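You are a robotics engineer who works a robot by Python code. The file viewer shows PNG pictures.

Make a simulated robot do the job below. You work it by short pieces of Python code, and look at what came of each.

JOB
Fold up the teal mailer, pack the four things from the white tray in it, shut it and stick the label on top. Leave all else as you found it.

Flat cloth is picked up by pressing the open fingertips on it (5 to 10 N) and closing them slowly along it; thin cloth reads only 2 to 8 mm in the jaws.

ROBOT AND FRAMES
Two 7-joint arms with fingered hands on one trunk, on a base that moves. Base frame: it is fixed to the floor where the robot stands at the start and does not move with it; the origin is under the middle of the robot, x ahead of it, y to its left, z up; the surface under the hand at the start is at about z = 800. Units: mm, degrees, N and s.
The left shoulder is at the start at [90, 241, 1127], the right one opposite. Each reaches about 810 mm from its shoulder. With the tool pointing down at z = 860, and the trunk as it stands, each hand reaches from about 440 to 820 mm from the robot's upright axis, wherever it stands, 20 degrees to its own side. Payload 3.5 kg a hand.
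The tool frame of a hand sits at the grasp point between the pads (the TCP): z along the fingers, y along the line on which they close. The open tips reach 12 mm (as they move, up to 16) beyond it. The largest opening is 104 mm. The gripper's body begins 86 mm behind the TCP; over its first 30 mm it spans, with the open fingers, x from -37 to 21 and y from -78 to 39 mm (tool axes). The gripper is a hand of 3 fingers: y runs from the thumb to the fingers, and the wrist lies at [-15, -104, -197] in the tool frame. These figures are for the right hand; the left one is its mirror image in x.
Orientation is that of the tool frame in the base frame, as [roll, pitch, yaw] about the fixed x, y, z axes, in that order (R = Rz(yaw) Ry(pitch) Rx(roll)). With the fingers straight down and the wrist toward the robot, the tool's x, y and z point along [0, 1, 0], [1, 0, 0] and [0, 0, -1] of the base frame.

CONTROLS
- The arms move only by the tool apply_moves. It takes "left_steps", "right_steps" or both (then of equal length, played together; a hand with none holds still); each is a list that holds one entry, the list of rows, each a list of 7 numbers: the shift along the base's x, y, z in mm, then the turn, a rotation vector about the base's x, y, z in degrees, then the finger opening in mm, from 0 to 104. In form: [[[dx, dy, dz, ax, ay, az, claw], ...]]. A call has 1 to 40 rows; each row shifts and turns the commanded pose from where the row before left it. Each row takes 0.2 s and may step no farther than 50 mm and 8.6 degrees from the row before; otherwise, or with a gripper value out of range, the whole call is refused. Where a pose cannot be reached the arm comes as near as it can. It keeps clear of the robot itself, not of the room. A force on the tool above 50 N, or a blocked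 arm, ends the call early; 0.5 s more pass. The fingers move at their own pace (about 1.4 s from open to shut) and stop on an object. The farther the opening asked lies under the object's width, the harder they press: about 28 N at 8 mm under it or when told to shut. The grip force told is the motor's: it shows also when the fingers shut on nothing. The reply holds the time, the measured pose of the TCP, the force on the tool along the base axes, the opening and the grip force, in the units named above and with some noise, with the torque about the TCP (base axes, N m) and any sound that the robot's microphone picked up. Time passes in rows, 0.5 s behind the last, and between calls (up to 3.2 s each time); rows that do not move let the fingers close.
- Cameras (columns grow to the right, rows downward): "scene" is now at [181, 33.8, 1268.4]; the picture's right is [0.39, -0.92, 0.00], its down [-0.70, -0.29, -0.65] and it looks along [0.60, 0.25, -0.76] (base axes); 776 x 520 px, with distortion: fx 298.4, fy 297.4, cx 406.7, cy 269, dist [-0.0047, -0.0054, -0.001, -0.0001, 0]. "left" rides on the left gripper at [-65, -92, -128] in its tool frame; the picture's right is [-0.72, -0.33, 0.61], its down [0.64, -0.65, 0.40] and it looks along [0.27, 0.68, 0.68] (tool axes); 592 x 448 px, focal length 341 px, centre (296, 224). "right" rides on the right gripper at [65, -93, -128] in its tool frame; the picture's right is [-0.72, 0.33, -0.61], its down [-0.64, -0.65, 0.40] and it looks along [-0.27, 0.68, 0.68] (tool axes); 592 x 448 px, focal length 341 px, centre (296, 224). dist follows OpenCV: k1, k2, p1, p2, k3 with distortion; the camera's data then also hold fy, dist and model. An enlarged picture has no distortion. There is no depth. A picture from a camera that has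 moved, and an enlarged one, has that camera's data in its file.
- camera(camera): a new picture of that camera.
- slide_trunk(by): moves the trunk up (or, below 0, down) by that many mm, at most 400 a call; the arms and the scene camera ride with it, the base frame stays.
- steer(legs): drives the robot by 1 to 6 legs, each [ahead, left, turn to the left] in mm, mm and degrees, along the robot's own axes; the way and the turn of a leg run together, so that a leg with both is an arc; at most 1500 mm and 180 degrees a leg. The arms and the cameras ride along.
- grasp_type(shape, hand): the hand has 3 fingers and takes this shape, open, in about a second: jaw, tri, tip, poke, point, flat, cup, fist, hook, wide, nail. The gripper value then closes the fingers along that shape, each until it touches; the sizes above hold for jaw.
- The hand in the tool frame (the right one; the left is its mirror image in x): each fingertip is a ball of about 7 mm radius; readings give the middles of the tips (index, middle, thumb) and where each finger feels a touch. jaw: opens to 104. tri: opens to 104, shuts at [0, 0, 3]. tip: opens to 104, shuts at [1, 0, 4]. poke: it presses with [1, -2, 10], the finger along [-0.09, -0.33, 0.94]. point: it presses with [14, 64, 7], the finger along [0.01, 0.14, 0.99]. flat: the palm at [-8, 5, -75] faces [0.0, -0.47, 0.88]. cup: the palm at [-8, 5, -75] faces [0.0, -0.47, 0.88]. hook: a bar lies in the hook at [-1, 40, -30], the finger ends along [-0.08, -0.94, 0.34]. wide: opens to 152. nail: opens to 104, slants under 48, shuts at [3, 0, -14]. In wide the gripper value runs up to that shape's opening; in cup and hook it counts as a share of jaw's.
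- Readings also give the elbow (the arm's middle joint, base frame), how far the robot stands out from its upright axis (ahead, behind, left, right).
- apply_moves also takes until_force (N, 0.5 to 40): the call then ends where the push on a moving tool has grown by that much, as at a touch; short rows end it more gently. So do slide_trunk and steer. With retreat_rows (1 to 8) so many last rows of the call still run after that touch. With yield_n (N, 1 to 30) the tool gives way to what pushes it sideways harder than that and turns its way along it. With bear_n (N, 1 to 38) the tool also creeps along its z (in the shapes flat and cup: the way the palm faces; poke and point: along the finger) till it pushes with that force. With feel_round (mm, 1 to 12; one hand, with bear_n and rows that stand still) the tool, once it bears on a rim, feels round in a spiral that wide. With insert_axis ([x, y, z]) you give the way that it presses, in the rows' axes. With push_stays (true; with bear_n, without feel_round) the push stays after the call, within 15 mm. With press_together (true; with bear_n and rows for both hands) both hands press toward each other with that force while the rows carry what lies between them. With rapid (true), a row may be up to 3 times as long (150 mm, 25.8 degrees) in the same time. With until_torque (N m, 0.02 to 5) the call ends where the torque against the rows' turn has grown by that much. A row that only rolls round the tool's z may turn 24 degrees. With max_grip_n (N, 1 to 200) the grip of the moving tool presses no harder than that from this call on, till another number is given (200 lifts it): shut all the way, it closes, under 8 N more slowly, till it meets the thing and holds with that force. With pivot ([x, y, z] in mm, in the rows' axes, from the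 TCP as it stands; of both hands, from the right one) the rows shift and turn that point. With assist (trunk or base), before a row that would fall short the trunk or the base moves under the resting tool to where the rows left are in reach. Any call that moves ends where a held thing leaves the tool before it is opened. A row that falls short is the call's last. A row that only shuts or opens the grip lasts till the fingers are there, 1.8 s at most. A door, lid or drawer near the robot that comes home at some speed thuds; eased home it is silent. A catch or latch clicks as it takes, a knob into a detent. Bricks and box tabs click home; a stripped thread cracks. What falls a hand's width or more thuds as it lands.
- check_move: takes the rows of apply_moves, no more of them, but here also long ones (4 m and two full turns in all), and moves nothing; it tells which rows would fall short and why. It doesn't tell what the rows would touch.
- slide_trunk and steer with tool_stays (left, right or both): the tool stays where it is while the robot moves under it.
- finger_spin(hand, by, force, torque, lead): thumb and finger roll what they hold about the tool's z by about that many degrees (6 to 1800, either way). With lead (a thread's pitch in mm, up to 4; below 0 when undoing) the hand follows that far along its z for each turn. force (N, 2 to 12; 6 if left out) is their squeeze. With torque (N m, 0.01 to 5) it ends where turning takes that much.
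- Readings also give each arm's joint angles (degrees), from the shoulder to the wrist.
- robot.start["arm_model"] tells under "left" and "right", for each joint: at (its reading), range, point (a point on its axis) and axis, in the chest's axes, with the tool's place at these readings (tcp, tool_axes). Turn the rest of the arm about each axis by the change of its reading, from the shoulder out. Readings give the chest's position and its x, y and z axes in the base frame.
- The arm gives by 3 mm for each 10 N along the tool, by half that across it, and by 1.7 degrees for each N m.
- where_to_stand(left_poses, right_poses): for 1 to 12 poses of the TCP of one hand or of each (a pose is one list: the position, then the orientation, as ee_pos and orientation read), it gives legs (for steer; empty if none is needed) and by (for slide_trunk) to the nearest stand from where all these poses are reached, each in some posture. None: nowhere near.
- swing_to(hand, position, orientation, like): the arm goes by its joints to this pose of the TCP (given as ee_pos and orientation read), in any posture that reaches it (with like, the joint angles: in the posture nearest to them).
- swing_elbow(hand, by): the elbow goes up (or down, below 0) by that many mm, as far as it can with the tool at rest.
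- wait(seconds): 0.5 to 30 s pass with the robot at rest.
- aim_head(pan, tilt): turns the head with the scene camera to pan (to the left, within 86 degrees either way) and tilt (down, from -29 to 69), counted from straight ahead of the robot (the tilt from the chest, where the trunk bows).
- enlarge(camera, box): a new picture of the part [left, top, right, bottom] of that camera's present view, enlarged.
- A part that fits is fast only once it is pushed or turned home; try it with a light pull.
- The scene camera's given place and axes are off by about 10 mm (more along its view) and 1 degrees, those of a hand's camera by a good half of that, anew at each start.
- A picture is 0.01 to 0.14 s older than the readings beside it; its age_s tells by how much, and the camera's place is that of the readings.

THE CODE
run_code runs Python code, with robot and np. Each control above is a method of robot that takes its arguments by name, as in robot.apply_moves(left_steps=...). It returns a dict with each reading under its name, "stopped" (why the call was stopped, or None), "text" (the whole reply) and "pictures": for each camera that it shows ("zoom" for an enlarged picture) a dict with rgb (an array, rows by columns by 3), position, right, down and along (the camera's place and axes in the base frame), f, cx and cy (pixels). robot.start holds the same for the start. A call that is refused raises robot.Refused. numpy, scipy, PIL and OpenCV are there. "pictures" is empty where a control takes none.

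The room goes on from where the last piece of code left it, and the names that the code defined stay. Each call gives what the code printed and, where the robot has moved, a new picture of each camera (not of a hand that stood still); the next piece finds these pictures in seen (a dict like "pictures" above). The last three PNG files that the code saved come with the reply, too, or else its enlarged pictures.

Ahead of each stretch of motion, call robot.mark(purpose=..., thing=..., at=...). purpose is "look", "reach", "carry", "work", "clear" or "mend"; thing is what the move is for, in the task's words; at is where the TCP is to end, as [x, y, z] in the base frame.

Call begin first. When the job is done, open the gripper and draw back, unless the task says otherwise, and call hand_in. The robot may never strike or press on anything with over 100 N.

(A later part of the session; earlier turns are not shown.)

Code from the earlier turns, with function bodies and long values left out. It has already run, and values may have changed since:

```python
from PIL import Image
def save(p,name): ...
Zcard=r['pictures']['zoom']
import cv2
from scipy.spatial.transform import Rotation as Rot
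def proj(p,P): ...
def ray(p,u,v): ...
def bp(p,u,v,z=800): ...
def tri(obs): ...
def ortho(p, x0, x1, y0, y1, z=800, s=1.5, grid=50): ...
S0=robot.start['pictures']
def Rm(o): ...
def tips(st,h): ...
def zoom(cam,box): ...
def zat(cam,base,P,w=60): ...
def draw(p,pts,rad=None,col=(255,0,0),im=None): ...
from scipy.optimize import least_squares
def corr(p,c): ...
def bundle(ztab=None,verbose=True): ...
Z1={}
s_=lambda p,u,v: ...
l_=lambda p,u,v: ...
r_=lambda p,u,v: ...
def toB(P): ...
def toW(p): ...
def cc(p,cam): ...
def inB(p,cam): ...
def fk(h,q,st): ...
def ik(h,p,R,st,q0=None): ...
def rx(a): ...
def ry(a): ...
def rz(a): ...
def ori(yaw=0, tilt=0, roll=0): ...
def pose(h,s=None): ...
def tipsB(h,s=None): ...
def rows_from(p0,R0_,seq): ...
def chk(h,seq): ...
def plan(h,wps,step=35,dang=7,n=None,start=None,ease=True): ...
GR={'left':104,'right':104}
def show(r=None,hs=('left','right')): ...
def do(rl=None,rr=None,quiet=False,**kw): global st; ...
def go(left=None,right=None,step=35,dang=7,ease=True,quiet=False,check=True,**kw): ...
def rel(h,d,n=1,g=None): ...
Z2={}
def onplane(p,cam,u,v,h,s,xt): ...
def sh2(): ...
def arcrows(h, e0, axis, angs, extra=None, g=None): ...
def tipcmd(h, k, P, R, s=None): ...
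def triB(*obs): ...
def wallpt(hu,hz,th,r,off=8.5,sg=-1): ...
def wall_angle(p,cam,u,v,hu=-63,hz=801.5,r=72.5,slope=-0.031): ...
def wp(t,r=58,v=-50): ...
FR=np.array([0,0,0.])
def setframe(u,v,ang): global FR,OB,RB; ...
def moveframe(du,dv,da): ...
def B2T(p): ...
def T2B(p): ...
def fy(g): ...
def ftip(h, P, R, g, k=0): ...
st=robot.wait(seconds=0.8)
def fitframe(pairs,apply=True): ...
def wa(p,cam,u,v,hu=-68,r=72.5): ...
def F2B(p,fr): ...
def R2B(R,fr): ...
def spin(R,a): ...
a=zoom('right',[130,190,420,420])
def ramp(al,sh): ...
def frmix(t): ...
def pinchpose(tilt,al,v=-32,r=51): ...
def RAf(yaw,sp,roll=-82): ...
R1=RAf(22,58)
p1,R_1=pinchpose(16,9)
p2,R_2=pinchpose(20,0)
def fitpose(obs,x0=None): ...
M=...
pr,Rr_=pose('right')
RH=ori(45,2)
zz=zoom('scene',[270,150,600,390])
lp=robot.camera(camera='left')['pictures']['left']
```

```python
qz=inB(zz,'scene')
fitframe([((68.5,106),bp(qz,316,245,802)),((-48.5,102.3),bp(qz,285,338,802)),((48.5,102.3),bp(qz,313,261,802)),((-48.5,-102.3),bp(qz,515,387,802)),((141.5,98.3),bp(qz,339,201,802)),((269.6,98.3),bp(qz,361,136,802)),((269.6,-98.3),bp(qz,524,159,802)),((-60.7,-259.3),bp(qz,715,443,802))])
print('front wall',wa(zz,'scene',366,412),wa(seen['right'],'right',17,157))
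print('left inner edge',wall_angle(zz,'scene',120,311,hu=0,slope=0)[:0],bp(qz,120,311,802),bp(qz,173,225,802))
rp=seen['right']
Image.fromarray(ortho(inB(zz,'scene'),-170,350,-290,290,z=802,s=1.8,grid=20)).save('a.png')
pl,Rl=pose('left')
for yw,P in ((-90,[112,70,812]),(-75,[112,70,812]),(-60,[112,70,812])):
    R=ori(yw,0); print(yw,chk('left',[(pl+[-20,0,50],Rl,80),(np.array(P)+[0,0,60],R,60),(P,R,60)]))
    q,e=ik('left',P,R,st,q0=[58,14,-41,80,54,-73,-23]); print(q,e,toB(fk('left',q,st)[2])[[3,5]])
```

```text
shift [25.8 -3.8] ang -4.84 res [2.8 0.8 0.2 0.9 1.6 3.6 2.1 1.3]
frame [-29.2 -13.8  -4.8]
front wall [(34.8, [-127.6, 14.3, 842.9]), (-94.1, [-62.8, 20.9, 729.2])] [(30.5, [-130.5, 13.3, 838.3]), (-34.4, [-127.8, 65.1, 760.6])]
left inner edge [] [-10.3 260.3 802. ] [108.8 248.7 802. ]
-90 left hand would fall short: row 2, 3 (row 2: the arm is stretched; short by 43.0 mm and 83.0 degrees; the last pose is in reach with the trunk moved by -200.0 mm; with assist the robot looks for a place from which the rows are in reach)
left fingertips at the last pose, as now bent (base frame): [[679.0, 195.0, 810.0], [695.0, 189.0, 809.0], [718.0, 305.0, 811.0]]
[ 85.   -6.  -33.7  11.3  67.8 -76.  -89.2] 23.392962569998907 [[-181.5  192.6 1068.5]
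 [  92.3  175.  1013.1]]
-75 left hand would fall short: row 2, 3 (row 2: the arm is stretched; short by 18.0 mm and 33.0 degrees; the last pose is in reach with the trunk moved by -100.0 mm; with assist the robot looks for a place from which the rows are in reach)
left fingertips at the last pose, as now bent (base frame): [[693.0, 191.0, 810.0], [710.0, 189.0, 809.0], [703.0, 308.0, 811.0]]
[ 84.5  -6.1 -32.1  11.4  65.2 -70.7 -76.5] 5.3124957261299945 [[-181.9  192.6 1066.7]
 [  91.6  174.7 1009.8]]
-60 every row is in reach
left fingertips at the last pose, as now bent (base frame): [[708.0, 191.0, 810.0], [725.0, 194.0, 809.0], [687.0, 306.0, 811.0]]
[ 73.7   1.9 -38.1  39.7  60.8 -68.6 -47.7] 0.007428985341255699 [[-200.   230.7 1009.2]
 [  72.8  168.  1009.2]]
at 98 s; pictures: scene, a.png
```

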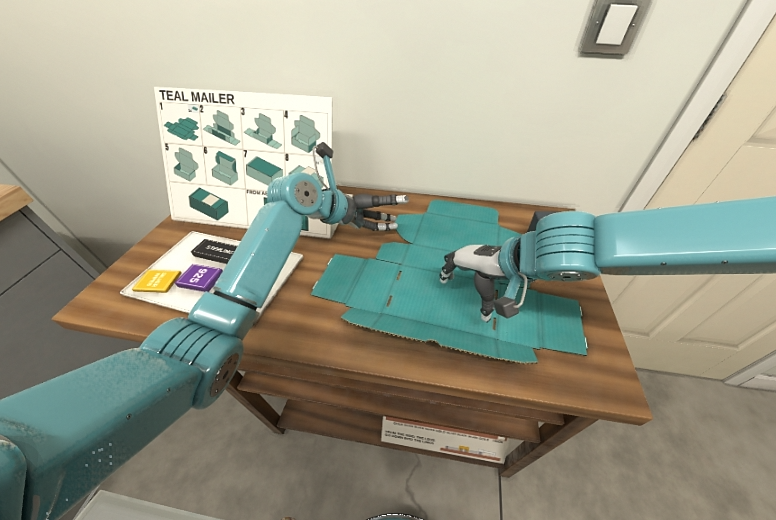

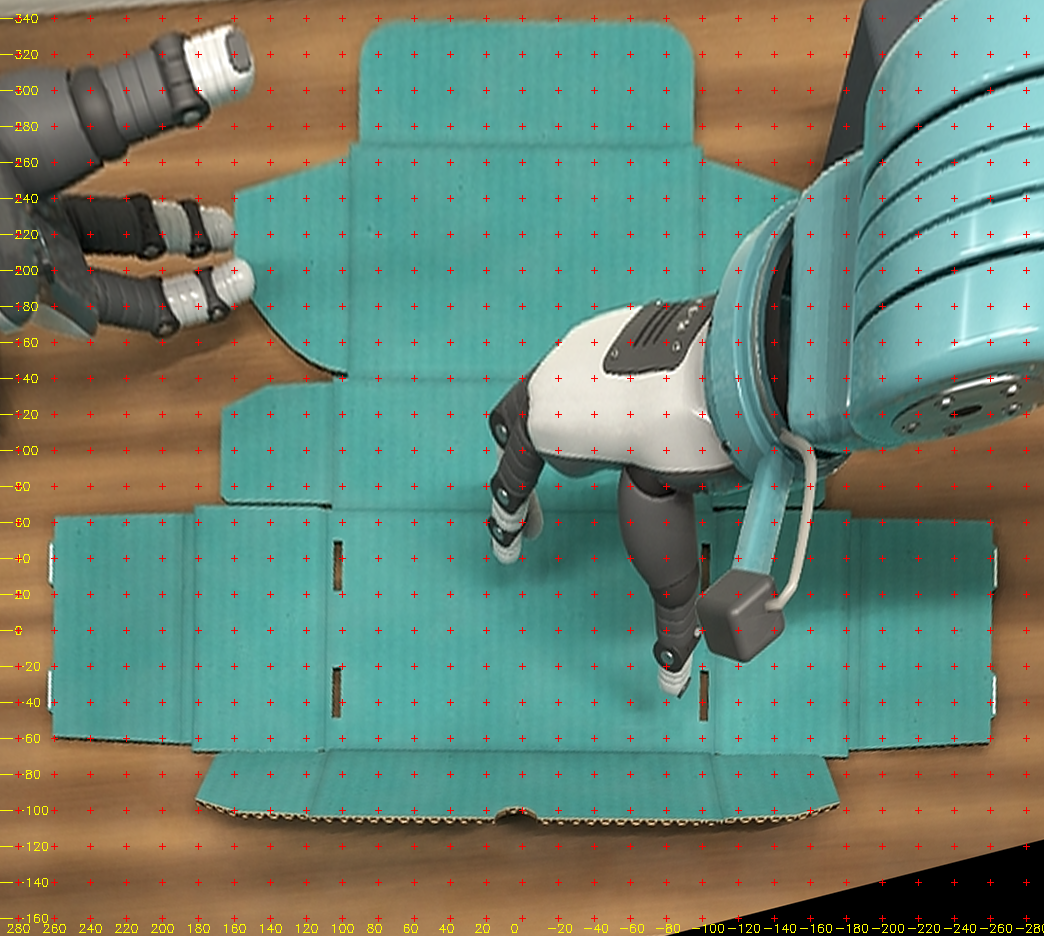

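```python
moveframe(0,0,-0.45)
def hand_spheres(h,p,R,g,shape='jaw'):
    t=fy(g); I=lambda a,b,c:np.array([np.interp(g,[0,40,104],[a[i],b[i],c[i]]) for i in range(3)])
    ch={'idx':[((6,t,3.5),7),(I((6,17,-6),(6,33.3,-9.7),(6,55,-10.3)),8),(I((6,32,-27),(6,39.2,-33.4),(6,48,-34)),9.5),((6,30,-78),11)],
        'mid':[((-11,t,4),7),(I((-12,21,-4),(-12,38,-8),(-13,63,-11)),8.5),(I((-15,42,-24),(-15,50,-32),(-16,58,-38)),9.5),((-15,30,-82),11)],
        'thumb':[((0,-t-.6,2.7),7.5),(I((0,-24,-16),(0,-39.2,-20.4),(0,-53.4,-19)),9.5),(I((0,-35,-42),(0,-41,-45.6),(0,-45,-46)),12),((0,-35,-72),18)],
        'palm':[((-6,20,-95),23),((-8,-20,-115),28),((-12,-55,-145),30),((-15,-75,-168),42),((-15,-104,-197),52)],
        'cam':[((69,-103,-138),22),((45,-98,-150),9),((15,-90,-165),10)]}
    if shape=='nail':
        ch['thumb'][:2]=[((1,-23.3,-15),7.5),((0,-47,-26),9.5)]; ch['thumb'][2]=((0,-47,-50),12); ch['idx'][:3]=[((1.5,22,-14),7),((2,35,-20),8),((3,45,-42),9.5)]
        ch['mid']=[((-9,-4,-47),7),((-12,22,-42),9.5),((-15,30,-82),11)]
    out=[];sx=1 if h=='right' else -1
    for n,c in ch.items():
        for i in range(len(c)-1):
            for s_1 in ((0,.33,.66) if i<len(c)-2 else (0,.33,.66,1)):
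                q=np.array(c[i][0],float)*(1-s_1)+np.array(c[i+1][0],float)*s_1; q=q*[sx,1,1]
                out.append((n+str(i+round(s_1)),np.array(p)+R@q,c[i][1]*(1-s_1)+c[i+1][1]*s_1))
    return out
def Hm(p,ax,a):
    R=Rot.from_rotvec(np.array(ax,float)*np.radians(a)).as_matrix(); M=np.eye(4);M[:3,:3]=R;M[:3,3]=np.array(p)-R@np.array(p,float); return M
def boxmodel(fw=0,bw=0,lid=0,flap=0,eFL=0,eFR=0,eBL=0,eBR=0,sL=(0,0,0),sR=(0,0,0),wL=0,wR=0,M0=None):
    z=801; M0=np.eye(4) if M0 is None else M0; P={}
    def add(n,M,pts): P[n]=np.array([(M@np.r_[p[0],p[1],z,1])[:3] for p in pts])
    add('base',M0,[(-68,-108),(68,-108),(68,108),(-68,108)])
    Mf=M0@Hm([-68,0,z],[0,1,0],fw); add('front',Mf,[(-140,-106),(-68,-106),(-68,106),(-140,106)])
    Mb=M0@Hm([68,0,z],[0,-1,0],bw); add('back',Mb,[(68,-106),(140,-106),(140,106),(68,106)])
    Ml=Mb@Hm([140,0,z],[0,-1,0],lid); add('lid',Ml,[(140,-98),(269,-98),(269,98),(140,98)])
    add('flap',Ml@Hm([269,0,z],[0,-1,0],flap),[(269,-92),(320,-92),(337,-72),(337,72),(320,92),(269,92)])
    for s,nm,ef,eb,sd,w in ((1,'L',eFL,eBL,sL,wL),(-1,'R',eFR,eBR,sR,wR)):
        ear=[(70,106),(70,167),(121,167),(135,143),(137.5,106)]
        add('eF'+nm,Mf@Hm([0,s*105.6,z],[s,0,0],ef),[(-a,s*b) for a,b in ear]); add('eB'+nm,Mb@Hm([0,s*105.6,z],[s,0,0],eb),[(a,s*b) for a,b in ear])
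        add('wing'+nm,Ml@Hm([0,s*98,z],[s,0,0],w),[(a,s*b) for a,b in [(142,98),(145,114),(156,131),(174,147),(197,162),(239,162),(263,98)]])
        M1=M0@Hm([0,s*108.3,z],[s,0,0],sd[0]); add('side'+nm,M1,[(-68,s*108.3),(68,s*108.3),(68,s*182),(-68,s*182)])
        M2=M1@Hm([0,s*182,z],[s,0,0],sd[1]); add('strip'+nm,M2,[(-64,s*182),(64,s*182),(64,s*188),(-64,s*188)])
        M3=M2@Hm([0,s*188,z],[s,0,0],sd[2]); add('inner'+nm,M3,[(-64,s*188),(64,s*188),(60.5,s*260),(-60.5,s*260)])
    return P
def dpoly(X,V):
    n=np.cross(V[1]-V[0],V[2]-V[1]); n/=np.linalg.norm(n); d=(X-V[0])@n; Y=X-d[:,None]*n
    ins=np.ones(len(X),bool); best=np.full(len(X),1e9)
    for i in range(len(V)):
        a,b=V[i],V[(i+1)%len(V)]; e=b-a; ins&=(np.cross(e,Y-a)@n>=-1e-6); t=np.clip((X-a)@e/(e@e),0,1); best=np.minimum(best,np.linalg.norm(X-a-t[:,None]*e,axis=1))
    return np.where(ins,np.abs(d),best)
def room():
    O={'card':[(107,269,800),(107,600,800),(172,600,1075),(172,269,1075)],'cardside':[(107,269,800),(172,269,1075),(260,269,800)],'table':[(-207,-345,799.5),(335,-345,799.5),(335,650,799.5),(-207,650,799.5)],
       'prTop':[(93,-208,876),(80,-315,876),(185,-328,876),(197,-196,876)],'prL':[(93,-208,800),(93,-208,876),(197,-196,876),(197,-196,800)],'prF':[(93,-208,800),(80,-315,800),(80,-315,876),(93,-208,876)],'label':[(55,-232,878),(48,-305,878),(93,-305,878),(93,-232,878)],'wall':[(343,-400,700),(343,700,700),(343,700,1500),(343,-400,1500)]}
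    return {k:np.array([T2B(p) for p in v]) for k,v in O.items()}
def clear(h,p,R,g,box=None,thr=12,q=None,shape='jaw',skip=()):
    S=hand_spheres(h,p,R,g,shape)
    if q is not None:
        J=toB(fk(h,q,st)[2]); S+=[('fore',J[5]*(1-t)+J[3]*t,48) for t in np.linspace(0,1,10)]
    X=np.array([s[1] for s in S]); r=np.array([s[2] for s in S]); O=room(); O.update(box or {}); out={}
    for k,V in O.items():
        if k in skip: continue
        d=dpoly(X,V)-r-(0 if k in ('table',) else 1)
        for part in sorted(set(s[0][:3] for s in S)):
            idx=[i for i,s in enumerate(S) if s[0][:3]==part]; i=idx[int(np.argmin(d[idx]))]
            if d[i]<thr: out[k+':'+S[i][0]]=int(round(d[i]))
    return out
def overlay(p,cam,box=None,hands=True):
    q=inB(p,cam); im=np.ascontiguousarray(np.asarray(p['rgb']).astype('uint8')).copy()
    if hands:
        for h in ('left','right'):
            for n,X,r in hand_spheres(h,*pose(h),GR[h],'nail' if st[h+'_shape']=='nail' else 'jaw')[::1]:
                z=(X-q['position'])@q['along']
                if z>60: u,v=proj(q,X); cv2.circle(im,(int(u),int(v)),int(r*q['f']/z),(255,0,0),1)
    for k,V in (box or {}).items():
        if ((V-q['position'])@q['along']).min()>20: cv2.polylines(im,[np.round(proj(q,V)).astype('int32')],True,(255,255,0),1)
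    return im
zz=zoom('scene',[130,70,630,400]); B_=boxmodel(fw=33); B_.update({k:v for k,v in room().items() if k not in('wall',)})
Image.fromarray(overlay(zz,'scene',B_)).resize((1552,1038)).save('a.png'); print(st['left_elbow'],st['left_joint angles'],st['right_joint angles'])
```

```text
frame [-29.2 -13.8  -5.3]
[388.3, 567.1, 920.1] [50.4, 12.0, -15.0, 76.8, 47.4, -67.7, 105.6] [111.0, 31.6, -119.4, 109.0, 55.9, -34.5, 54.4]
at 98 s; pictures: a.png
```

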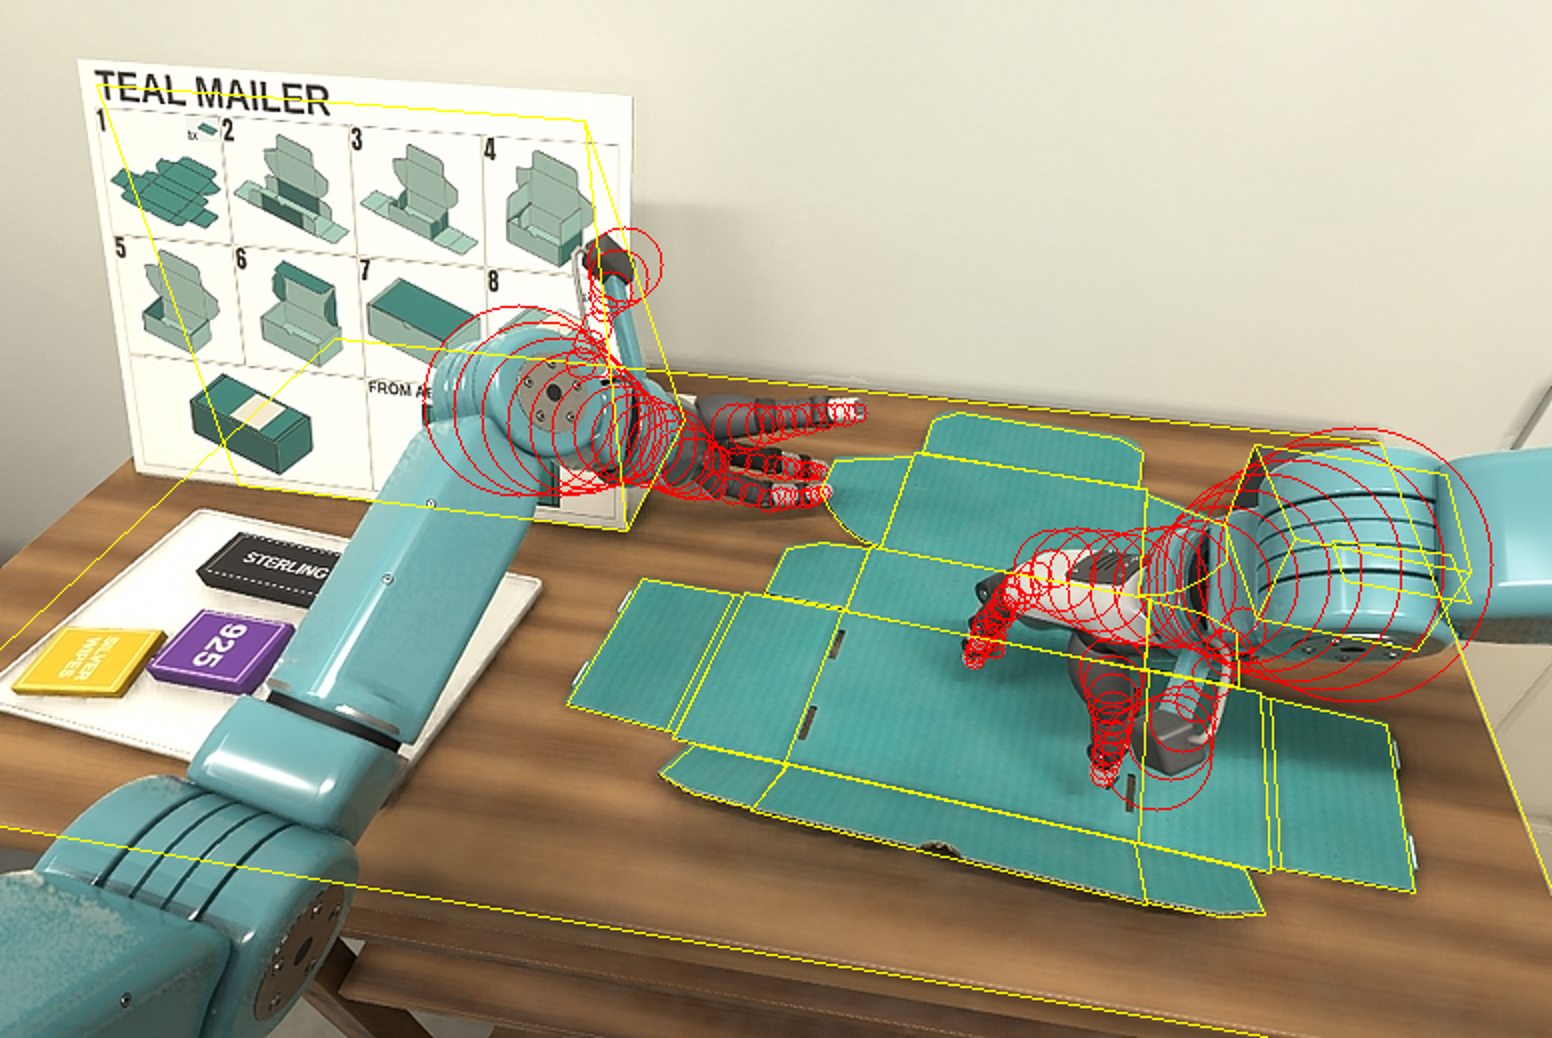

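```python
def triT(*obs):
    X,e=triB(*obs); return B2T(X),e
for n,o in {'cardTR':[s_(Zcard,573,103),s_(Z1['C'],671,57)],'cardBR':[s_(Zcard,488,508),s_(Z1['C'],665,512)],'cardTL':[s_(Zcard,211,22),s_(Z1['C'],91,20)],
 'prFLtop':[s_(Z2['lab'],276,288),l_(Z2['llab'],322,24)],'prBLtop':[s_(Z2['lab'],191,97),l_(Z2['llab'],78,258)],'prBLbot':[s_(Z2['lab'],135,246),l_(Z2['llab'],263,408)],'prFLbot':[s_(Z2['lab'],206,436),l_(Z2['llab'],502,236)],
 'labBL':[s_(Z2['lab'],271,136),l_(Z2['llab'],136,166),r_(S0['right'],322,111)],'labFL':[s_(Z2['lab'],376,356),r_(Z1['r2'],302,213),r_(S0['right'],258,185)],'labFR':[s_(Z2['lab'],616,362),r_(Z1['r2'],440,317),r_(S0['right'],341,268)]}.items(): print(n,*triT(*o))
print('labBR',B2T(bp(inB(Z2['lab'],'scene'),484,141,880)),'prBR',B2T(bp(inB(Z2['lab'],'scene'),512,103,878)),'prFR',B2T(bp(inB(Z2['lab'],'scene'),633,296,878)))
qt=inB(Z1['T'],'scene'); print('tray',[B2T(bp(qt,u,v,806)) for u,v in [(37,325),(527,458),(730,182)]])
```

```text
cardTR [ 251.4  266.7 1065.5] [0.0, 0.0]
cardBR [107.5 269.2 799.8] [0.1, 0.1]
cardTL [ 250.2  684.3 1064.1] [0.1, 0.1]
prFLtop [  87.2 -209.3  875.3] [1.0, 1.0]
prBLtop [ 191.4 -195.3  876.2] [0.7, 0.7]
prBLbot [ 193.6 -196.7  803.9] [0.1, 0.1]
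prFLbot [  90.8 -211.1  801.5] [0.7, 0.7]
labBL [ 171.3 -220.4  877. ] [0.5, 0.8, 0.3]
labFL [  60.2 -235.9  875.4] [0.2, 0.1, 0.1]
labFR [  68.9 -309.5  876.7] [0.5, 0.5, 0.4]
labBR [ 178.1 -293.9  880. ] prBR [ 207.2 -311.3  878. ] prFR [ 101.8 -323.8  878. ]
tray [array([-129.7,  621.7,  806. ]), array([-161.9,  327.4,  806. ]), array([ 35.1, 306.8, 806. ])]
at 98 s; pictures: none, as the robot has not moved
```

```python
def room():
    O={'card':[(107,268,800),(107,685,800),(251,685,1065),(251,267,1065)],'cardside':[(107,268,800),(215,268,1000),(260,268,800)],'table':[(-207,-345,799.5),(335,-345,799.5),(335,650,799.5),(-207,650,799.5)],
       'prTop':[(88,-209,876),(102,-324,876),(207,-311,876),(193,-195,876)],'prL':[(88,-209,800),(88,-209,876),(193,-195,876),(193,-195,800)],'prF':[(88,-209,800),(102,-324,800),(102,-324,876),(88,-209,876)],'label':[(60,-236,877),(69,-310,877),(179,-295,877),(171,-220,877)],'wall':[(343,-400,700),(343,700,700),(343,700,1500),(343,-400,1500)],
       'tray':[(-130,622,822),(-162,327,822),(35,307,822),(67,602,822)]}
    return {k:np.array([T2B(p) for p in v]) for k,v in O.items()}
_hs=hand_spheres
def hand_spheres(h,p,R,g,shape='jaw'):
    out=[]
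    for n,X,r in _hs(h,p,R,g,shape):
        if n=='cam0' and r>20: X=X+R@np.array([-2 if h=='right' else 2,5,5]); r=19
        if n.startswith('palm') and r>40: r=min(r,46)
        out.append((n,X,r))
    return out
FR0=FR.copy(); FRT=(-42,-10,0.); setframe(*FRT)
def rampM(al): 
    M=Hm([-68,0,801],[0,1,0],al); M[2,3]+=405*np.sin(np.radians(al)); return M
Bx=boxmodel(fw=55,M0=rampM(17))
for sp,yw,ro in ((65,25,-75),(80,25,-72),(85,30,-70)):
    R=RAf(yw,sp,ro)
    for P in ([180,188,819],[192,122,819]):
        p=ftip('left',P,R,70,3); q,e=ik('left',p,R,st); J=toB(fk('left',q,st)[2])
        print(sp,P,q,round(e,1),'elbow',J[3],clear('left',p,R,70,Bx,15,q))
setframe(*FR0)
```

```text
65 [180, 188, 819] [ 54.   15.7 -14.3  68.6  47.1 -72.9 107.1] 0.0 elbow [-227.   324.4  933.3] {'table:mid1': 4}
65 [192, 122, 819] [ 56.8   8.6 -18.1  64.9  41.3 -69.8 111.8] 0.0 elbow [-212.6  286.3  938.7] {'table:mid1': 4, 'wingL:idx2': 0, 'innerL:fore': 3}
80 [180, 188, 819] [ 64.3  13.1 -14.8  53.6  47.8 -81.2 113.6] 0.0 elbow [-193.1  311.2  973.5] {'table:idx0': 14, 'table:mid1': 6}
80 [192, 122, 819] [ 67.3   5.8 -17.5  48.6  43.8 -77.1 117.4] 0.0 elbow [-180.6  272.3  983.6] {'table:idx0': 14, 'table:mid1': 6, 'wingL:idx2': -1, 'wingL:mid2': 13}
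85 [180, 188, 819] [ 65.8  11.8 -14.9  52.3  44.9 -82.9 122.4] 0.0 elbow [-187.8  304.6  979.7] {'table:idx0': 13, 'table:mid1': 8}
85 [192, 122, 819] [ 69.2   4.4 -17.6  46.3  41.1 -78.5 126.1] 0.0 elbow [-175.5  265.1  992.2] {'table:idx0': 13, 'table:mid1': 8, 'wingL:idx2': -1, 'wingL:mid2': 11}
at 98 s; pictures: none, as the robot has not moved
```

```python
RA3=RAf(25,80,-75); PA=ftip('left',[178,196,820],RA3,70,3)
Rp=ori(0,30); pr,_=pose('right')
seqR=[(pr+[-30,3,45],ori(25,8),70),(ftip('right',[-148,-36,862],ori(4,24),50,2),ori(4,24),50),(ftip('right',[-143,-33,826],Rp,46,2),Rp,46),(ftip('right',[-119,-32,815],Rp,46,2),Rp,46)]
Bx=boxmodel(fw=33)
for p,R,g in seqR: print(p,clear('right',p,R,g,Bx,10))
seqL=[(F2B(PA,FRT),R2B(RA3,FRT),70)]
robot.mark(purpose='mend',thing='front wall of the mailer',at=toW(seqR[-1][0]).tolist())
go(left=seqL,right=seqR,step=20,dang=7)
a=zoom('right',[130,190,420,420]); save(a,'a.png'); print(toB(st['left_elbow']))
```

```text
[-53.4 -35.1 893.5] {}
[-119.1  -34.   877.8] {}
[-117.6  -33.   843.8] {}
[-93.6 -32.  832.8] {'table:thumb0': 8, 'front:thumb1': 4}
Traceback (most recent call last):
  File "code58", line 9, in <module>
    go(left=seqL,right=seqR,step=20,dang=7)
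    ~~^^^^^^^^^^^^^^^^^^^^^^^^^^^^^^^^^^^^^
  File "code17", line 46, in go
    if 'every row is in reach' not in t: raise RuntimeError(t)
                                         ^^^^^^^^^^^^^^^^^^^^^
RuntimeError: right hand would fall short: row 10, 11 (row 10: the arm would meet the robot's body; short by 19.0 mm and 4.0 degrees; another posture of the arm reaches the last pose; with assist the robot looks for a place from which the rows are in reach)
left fingertips at the last pose, as now bent (base frame): [[786.0, 382.0, 808.0], [770.0, 379.0, 804.0], [767.0, 348.0, 919.0]]
right fingertips at the last pose, as now bent (base frame): [[522.0, 201.0, 855.0], [517.0, 185.0, 855.0], [432.0, 221.0, 804.0]]
at 98 s; pictures: scene
```

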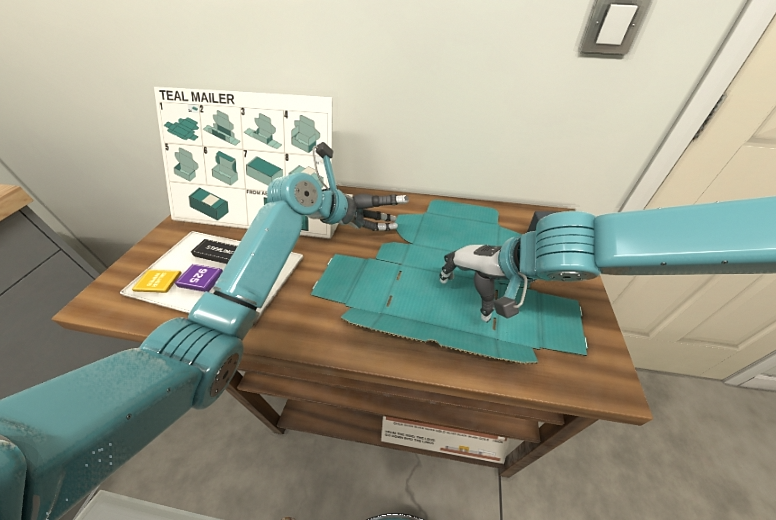

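```python
Rp=ori(3,26)
seqR=[(pr+[-30,3,45],ori(25,6),70),(ftip('right',[-147,-36,862],ori(12,12),50,2),ori(12,12),50),(ftip('right',[-143,-33,826],ori(9,16),46,2),ori(9,16),46),(ftip('right',[-119,-32,815],Rp,46,2),Rp,46)]
for p,R,g in seqR: print(p,clear('right',p,R,g,Bx,10))
go(left=seqL,right=seqR,step=20,dang=7)
a=zoom('right',[130,190,420,420]); save(a,'a.png'); print(toB(st['left_elbow']))
```

```text
[-53.4 -35.1 893.5] {}
[-116.1  -29.4  871.5] {}
[-114.4  -28.5  837.1] {}
[-92.4 -30.6 831. ] {'table:thumb0': 8, 'front:thumb1': 2}
left tcp [146.  204.6 864.1] z [0.49, -0.83, -0.26] y [0.03, 0.31, -0.95] F [-0.3  0.1 -0.4] w 68.6 g 0.0 tips [[153.8, 216.6, 825.3], [139.0, 208.9, 821.6], [146.4, 189.5, 903.6]]
right tcp [-93.1 -30.6 832.1] z [0.44, 0.02, -0.9] y [0.9, 0.05, 0.44] F [-1.  -0.6 -0.8] w 44.6 g 0.0 tips [[-65.4, -22.6, 841.8], [-64.6, -39.5, 841.3], [-120.0, -32.7, 816.0]]
  > left joints allow a turn about the tool's z of: [80.0, -20.0]
  > right joints allow a turn about the tool's z of: [40.0, -110.0]
[-241.8  300.1  962.6]
at 101 s; pictures: scene, right, left, a.png
```

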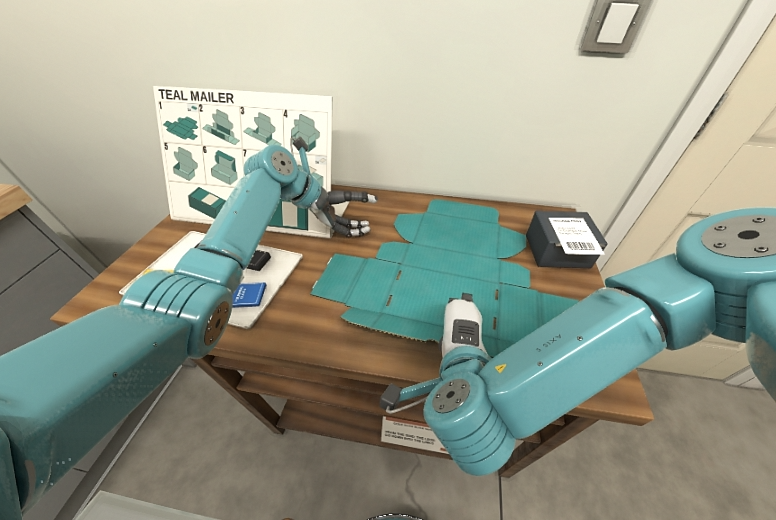

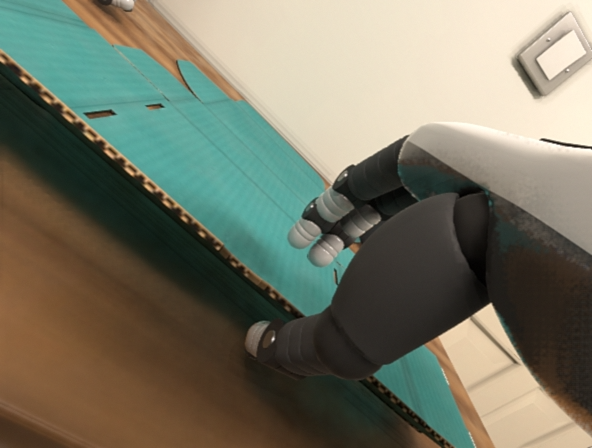

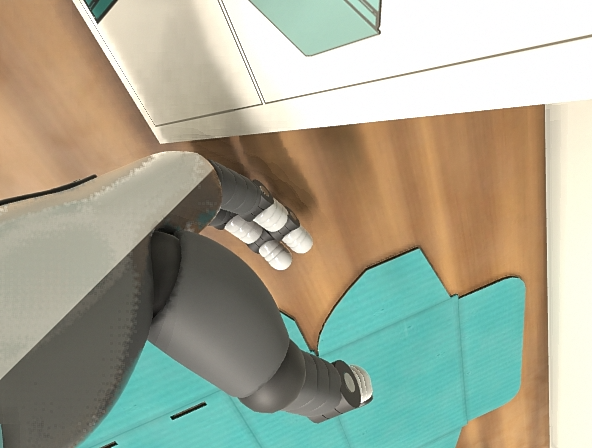

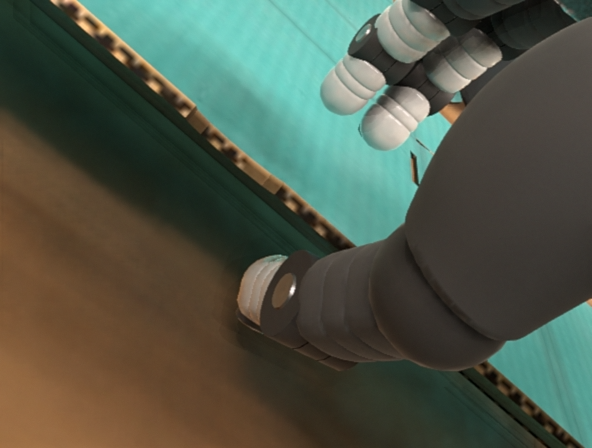

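```python
robot.mark(purpose='work',thing='teal mailer (lift its front by the front wall)',at=toW(F2B(pinchpose(14,19)[0],FRT)).tolist())
do(rr=rel('right',[-4,0,7],3,g=12)+rel('right',[0,0,0],2,g=0),max_grip_n=16); sh2()
seq=[]
for t,al,ti in ((0.3,2,22),(0.8,7,17),(1,13,15),(1,19,14)):
    p,R=pinchpose(ti,al,v=-31); f=frmix(t); seq.append((F2B(p,f),R2B(R,f),0))
go(right=seq,step=18,dang=4)
setframe(*FRT)
zz=zoom('scene',[270,150,600,390]); save(zz,'a.png')
lp=robot.camera(camera='left')['pictures']['left']; Image.fromarray(overlay(lp,'left',boxmodel(fw=55,M0=rampM(19)),False)).save('b.png')
```

```text
right tcp [-95.3 -32.9 837.2] z [0.44, 0.02, -0.9] y [0.9, 0.05, 0.44] F [0.5 0.3 0.1] w 4.5 g 15.9 tips [[-88.0, -27.5, 837.4], [-87.1, -43.9, 838.4], [-101.0, -33.6, 832.4]]
  > left_mean force: [-0.16, 0.1, -0.11]
  > right_mean force: [0.64, -0.17, 0.12]
  > right_touch: [[5.7, 3.2, 4.8], [-9.7, 3.5, 6.5], [0.0, -3.2, -0.9]]
  > right joints allow a turn about the tool's z of: [40.0, -110.0]
tipsT [[5.0, 6.9, 3.1], [-11.4, 7.3, 2.3], [-0.3, -7.3, 1.8]] [[-6.4, 42.3, 4.2], [11.4, 41.6, 3.9], [0.0, -42.4, 3.3]]
right tcp [-94.2 -34.  981.4] z [0.24, 0.02, -0.97] y [0.97, 0.09, 0.24] F [-0.2 -0.3 -0.6] w 4.6 g 16.1 tips [[-88.5, -27.0, 980.1], [-86.6, -43.3, 980.3], [-100.4, -34.7, 978.5]]
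  > right_touch: [[6.2, 2.3, 4.7], [-10.7, 1.1, 3.6], [0.2, -2.6, 1.3]]
  > right joints allow a turn about the tool's z of: [60.0, -270.0]
at 106 s; pictures: scene, right, a.png, b.png
```

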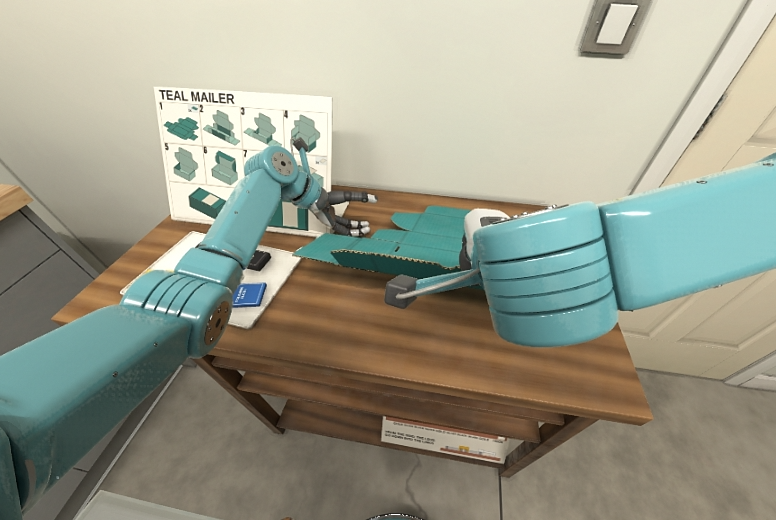

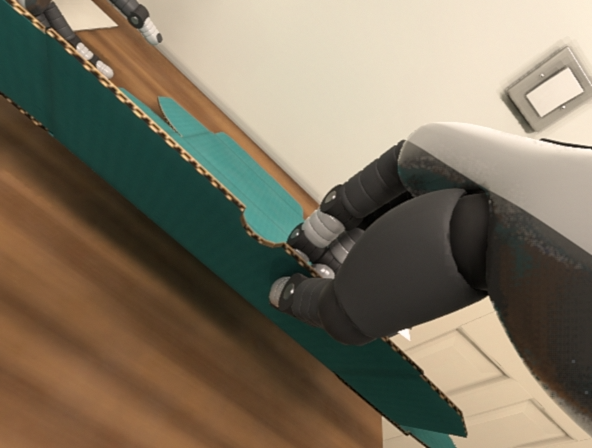

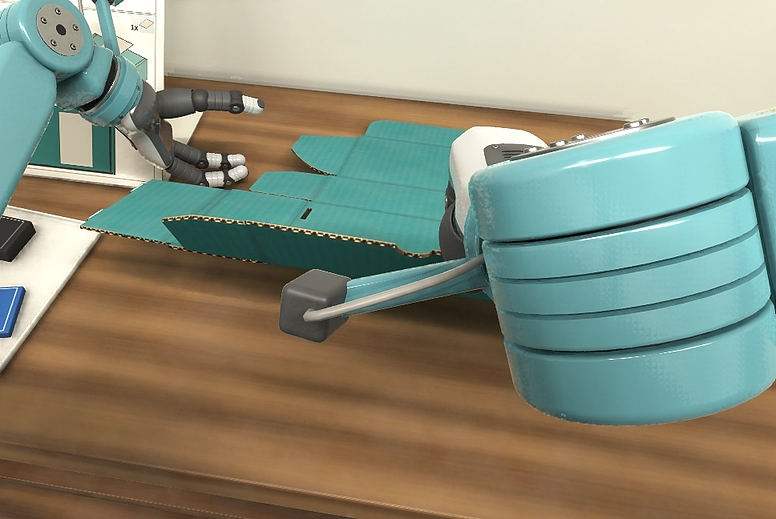

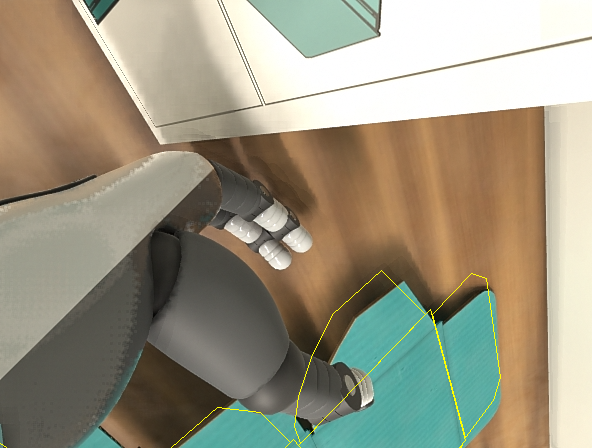

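```python
x,M=fitpose([((239,162,0),l_(lp,404,281)),((197,162,0),l_(lp,357,318)),((269.6,98.3,0),l_(lp,441,321)),((239,162,0),s_(zz,303,135)),((197,162,0),s_(zz,291,149)),((269.6,98.3,0),s_(zz,364,134)),((121,167.5,0),s_(zz,263,173)),((-60.7,259.5,0),s_(zz,80,225)),((60.3,259.5,0),s_(zz,151,180)),((141.5,98.3,0),s_(zz,334,175))],x0=[0,0,100,0,19,0])
for P in [(-68,106,0),(-68,-106,0),(197,162,0),(239,162,0),(337,72,0),(337,-72,0),(197,-162,0),(239,-162,0),(121,-167,0),(60,-260,0)]: print(P,M(P),B2T(M(P)))
```

```text
pose [ -3.2  -1.6 103.8  -1.6  18.6  -5.8] res [0.2 1.5 1.5 4.3 0.5 6.7 1.8 5.4 1.3 1.7]
(-68, 106, 0) [-57.6 110.4 924.7] [-99.6 100.4 924.7]
(-68, -106, 0) [ -77.1 -100.6  930.3] [-119.1 -110.6  930.3]
(197, 162, 0) [197.4 140.8 838.8] [155.4 130.8 838.8]
(239, 162, 0) [237.1 136.8 825.5] [195.1 126.8 825.5]
(337, 72, 0) [321.2  37.9 796.6] [279.2  27.9 796.6]
(337, -72, 0) [ 308.  -105.5  800.4] [ 266.  -115.5  800.4]
(197, -162, 0) [ 167.7 -181.7  847.3] [ 125.7 -191.7  847.3]
(239, -162, 0) [ 207.3 -185.7  834. ] [ 165.3 -195.7  834. ]
(121, -167, 0) [  95.5 -179.4  871.7] [  53.5 -189.4  871.7]
(60, -260, 0) [  29.5 -266.2  893.6] [ -12.5 -276.2  893.6]
at 106 s; pictures: none, as the robot has not moved
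```

```python
def M4(x):
    R=Rot.from_euler('xyz',x[3:],degrees=True).as_matrix(); M=np.eye(4); M[:3,:3]=R; M[:3,3]=np.array([0,0,802])+x[:3]-R@np.array([0,0,802]); return M
Bx=boxmodel(fw=55,M0=M4(x))
RA3=RAf(22,80,-76)
seqL=[(ftip('left',P,RA3,70,3),RA3,70) for P in ([183,160,818],[190,128,817],[194,100,817])]
for p,R,g in seqL:
    q,e=ik('left',p,R,st); print(q,e,clear('left',p,R,g,Bx,15,q))
robot.mark(purpose='reach',thing='lid wing of the mailer',at=toW(seqL[-1][0]).tolist())
go(left=seqL,step=14,dang=4)
zz=zoom('scene',[270,150,520,330]); save(zz,'a.png'); print(toB(st['left_elbow']))
```

```text
[ 64.6  10.7 -13.7  50.2  50.3 -78.7 109.2] 0.0006349390123076825 {'table:idx0': 13, 'table:mid1': 4}
[ 66.4   7.1 -15.2  46.9  48.6 -76.1 110.6] 0.0010252166345090345 {'table:idx0': 12, 'table:mid1': 3, 'wingL:idx1': 9}
[ 67.8   4.1 -16.3  44.3  47.1 -74.  112. ] 0.0013864113951891123 {'table:idx0': 12, 'table:mid1': 3, 'eBL:palm0': 15, 'wingL:idx2': 3}
left tcp [191.8  93.  857.4] z [0.37, -0.9, -0.24] y [0.07, 0.28, -0.96] F [-0.2  0.4  0.2] w 69.8 g 0.1 tips [[202.2, 103.4, 817.0], [185.5, 97.5, 814.8], [190.1, 78.0, 897.2]]
  > left_touch: [-, [11.5, 61.2, -6.7], -]
  > right_touch: [[6.2, 2.8, 4.3], [-11.4, 1.3, 4.0], [-0.7, -2.4, 2.0]]
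  > left joints allow a turn about the tool's z of: [80.0, -10.0]
[-179.4  263.7  982.1]
at 108 s; pictures: scene, left, a.png
```

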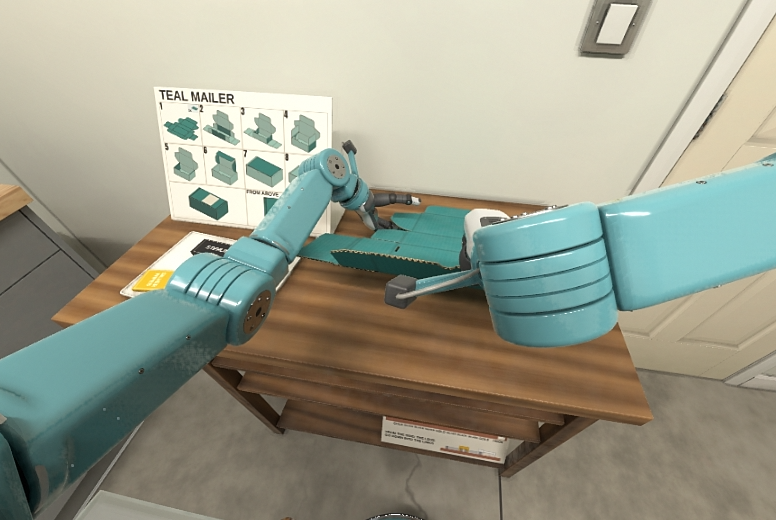

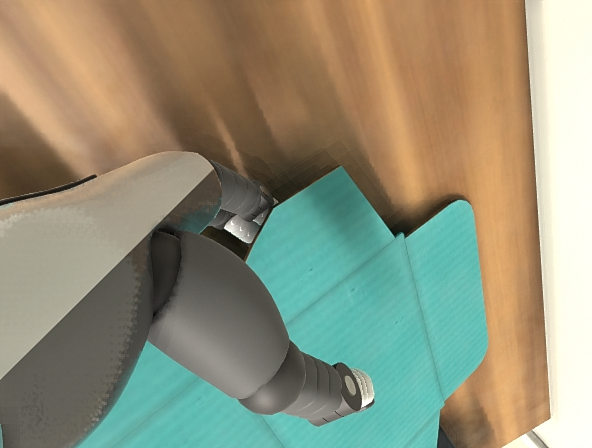

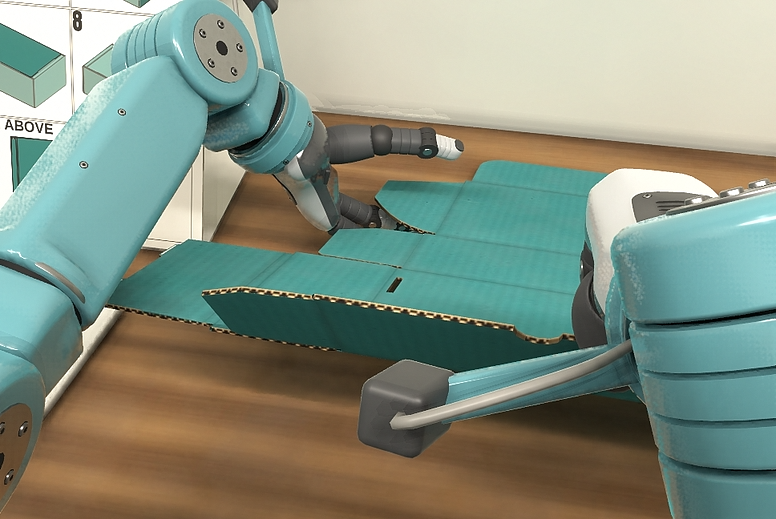

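```python
RA4=RAf(20,78,-80)
p1,R_1=pinchpose(16,9,v=-31,r=47); p2,R_2=pinchpose(20,0,v=-31,r=45)
robot.mark(purpose='work',thing='lid wing of the mailer (pinch it, set the front down)',at=toW([198,100,852]).tolist())
go(left=[([197,96,852],RA3,42),([198,100,852],RA4,20)],right=[(p1,R_1,0),(p2+[0,0,2],R_2,0)],step=16,dang=4)
do(rl=rel('left',[0,0,0],2,g=0),max_grip_n=12); show(hs=['right'])
zz=zoom('scene',[270,150,600,390]); save(zz,'a.png')
```

```text
left tcp [197.   99.7 851.3] z [0.34, -0.92, -0.18] y [0.13, 0.24, -0.96] F [-1.1 -0.1  0.2] w 13.2 g 5.7 tips [[205.8, 101.8, 840.8], [189.4, 97.4, 836.1], [198.0, 100.8, 853.9]]
right tcp [-86.7 -32.5 846.1] z [0.34, -0.0, -0.94] y [0.94, -0.0, 0.34] F [ 0.9 -0.   0.9] w 4.7 g 16.7 tips [[-80.2, -25.2, 846.7], [-80.4, -43.1, 845.0], [-93.8, -33.2, 841.2]]
  > left_touch: [[-6.2, 6.9, 1.0], [10.9, 6.8, 1.7], [-1.7, 4.1, 0.6]]
  > right_touch: [[7.0, 1.3, 3.6], [-7.7, 2.1, 8.6], [0.7, -5.2, -4.3]]
  > left joints allow a turn about the tool's z of: [70.0, -10.0]
  > right joints allow a turn about the tool's z of: [50.0, -100.0]
left tcp [197.2  99.4 851.8] z [0.33, -0.93, -0.18] y [0.13, 0.24, -0.96] F [ 0.   1.2 -0.6] w 9.4 g 11.9 tips [[205.5, 100.6, 842.4], [190.1, 94.8, 838.5], [197.9, 98.8, 854.8]]
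  > left_mean force: [-0.78, 0.38, -0.09]
  > left_touch: [[-5.8, 6.6, 1.9], [11.5, 6.5, 1.7], [-1.5, 3.2, 0.8]]
  > right_mean force: [1.24, 0.3, 1.02]
  > right_touch: [[5.3, 1.4, 3.6], [-7.4, 2.9, 7.9], [0.5, -5.9, -3.2]]
  > left joints allow a turn about the tool's z of: [70.0, -10.0]
right tcp [-87.5 -32.4 844.6] z [0.34, -0.0, -0.94] y [0.94, 0.0, 0.34] F [1.1 0.4 0.6] w 5.5 g 16.5 tips [[-80.6, -27.8, 844.5], [-81.1, -43.0, 843.5], [-94.5, -33.1, 839.7]]
  > left_mean force: [-0.78, 0.38, -0.09]
  > left_touch: [[-5.8, 6.6, 1.9], [11.5, 6.5, 1.7], [-1.5, 3.2, 0.8]]
  > right_mean force: [1.24, 0.3, 1.02]
  > right_touch: [[5.3, 1.4, 3.6], [-7.4, 2.9, 7.9], [0.5, -5.9, -3.2]]
  > left joints allow a turn about the tool's z of: [70.0, -10.0]
at 111 s; pictures: scene, right, left, a.png
```

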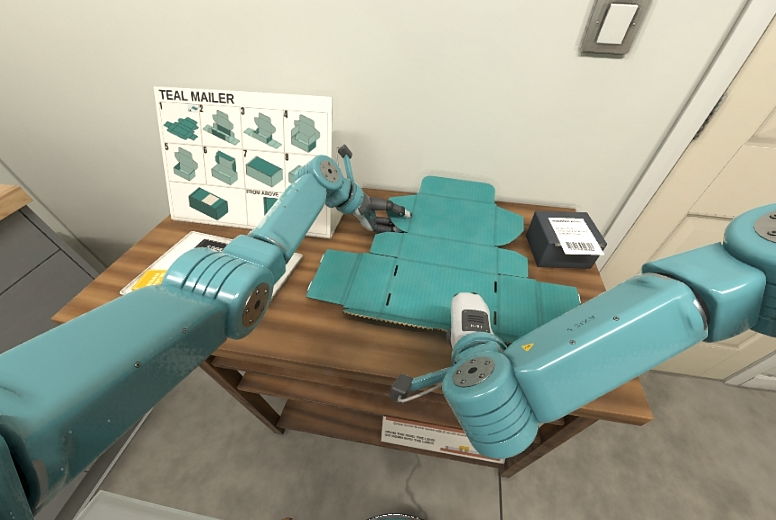

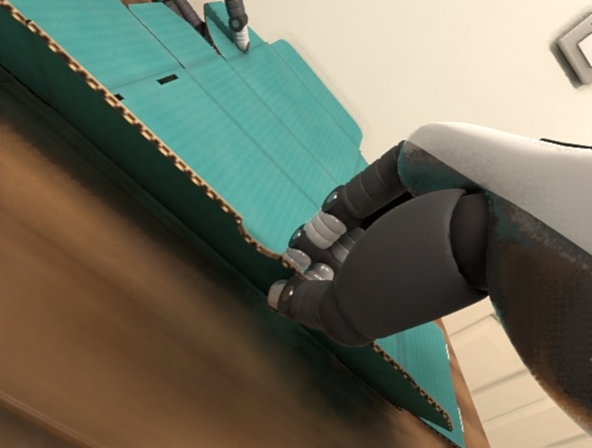

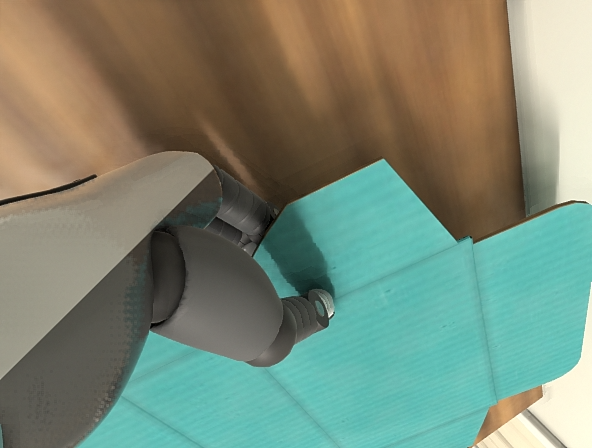

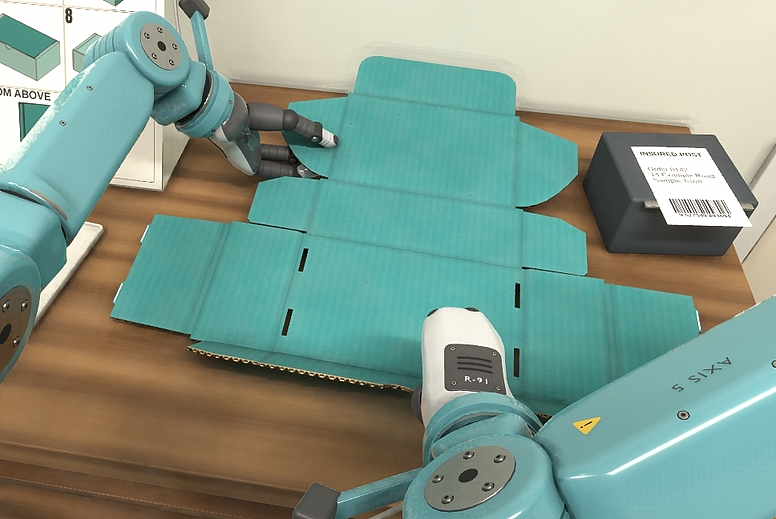

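```python
pr,Rr_=pose('right')
robot.mark(purpose='clear',thing='front wall of the mailer',at=toW(pr+[0,-3,45]).tolist())
do(rr=rel('right',[0,0,2],3,g=60),max_grip_n=200,quiet=True)
RH=ori(45,2)
robot.mark(purpose='reach',thing='base of the mailer',at=toW([-8,-45,840]).tolist())
go(right=[(pr+[8,-3,50],ori(8,14),80),([-30,-42,890],ori(32,5),90),([-8,-45,840],RH,90)],step=25)
zz=zoom('scene',[270,150,600,390]); save(zz,'a.png'); lp=robot.camera(camera='left')['pictures']['left']; show(hs=['left'])
```

```text
right tcp [ -7.2 -44.5 841.2] z [0.03, 0.03, -1.0] y [0.71, 0.7, 0.04] F [ 0.3 -0.5  0.1] w 89.4 g 0.2 tips [[26.6, -3.5, 839.4], [37.3, -14.7, 838.9], [-44.8, -81.7, 836.4]]
  > left_touch: [[-6.9, 7.0, 2.1], [10.9, 5.6, 2.0], [-1.9, 4.1, 1.1]]
  > right joints allow a turn about the tool's z of: [150.0, -10.0]
left tcp [197.2  98.5 853.1] z [0.33, -0.93, -0.18] y [0.14, 0.23, -0.96] F [ 0.8 -0.1 -0.2] w 9.2 g 12.0 tips [[205.5, 99.7, 843.8], [189.2, 95.4, 839.5], [199.0, 98.8, 855.1]]
  > left_touch: [[-6.9, 7.0, 2.1], [10.9, 5.6, 2.0], [-1.9, 4.1, 1.1]]
  > right joints allow a turn about the tool's z of: [150.0, -10.0]
at 116 s; pictures: scene, right, a.png
```

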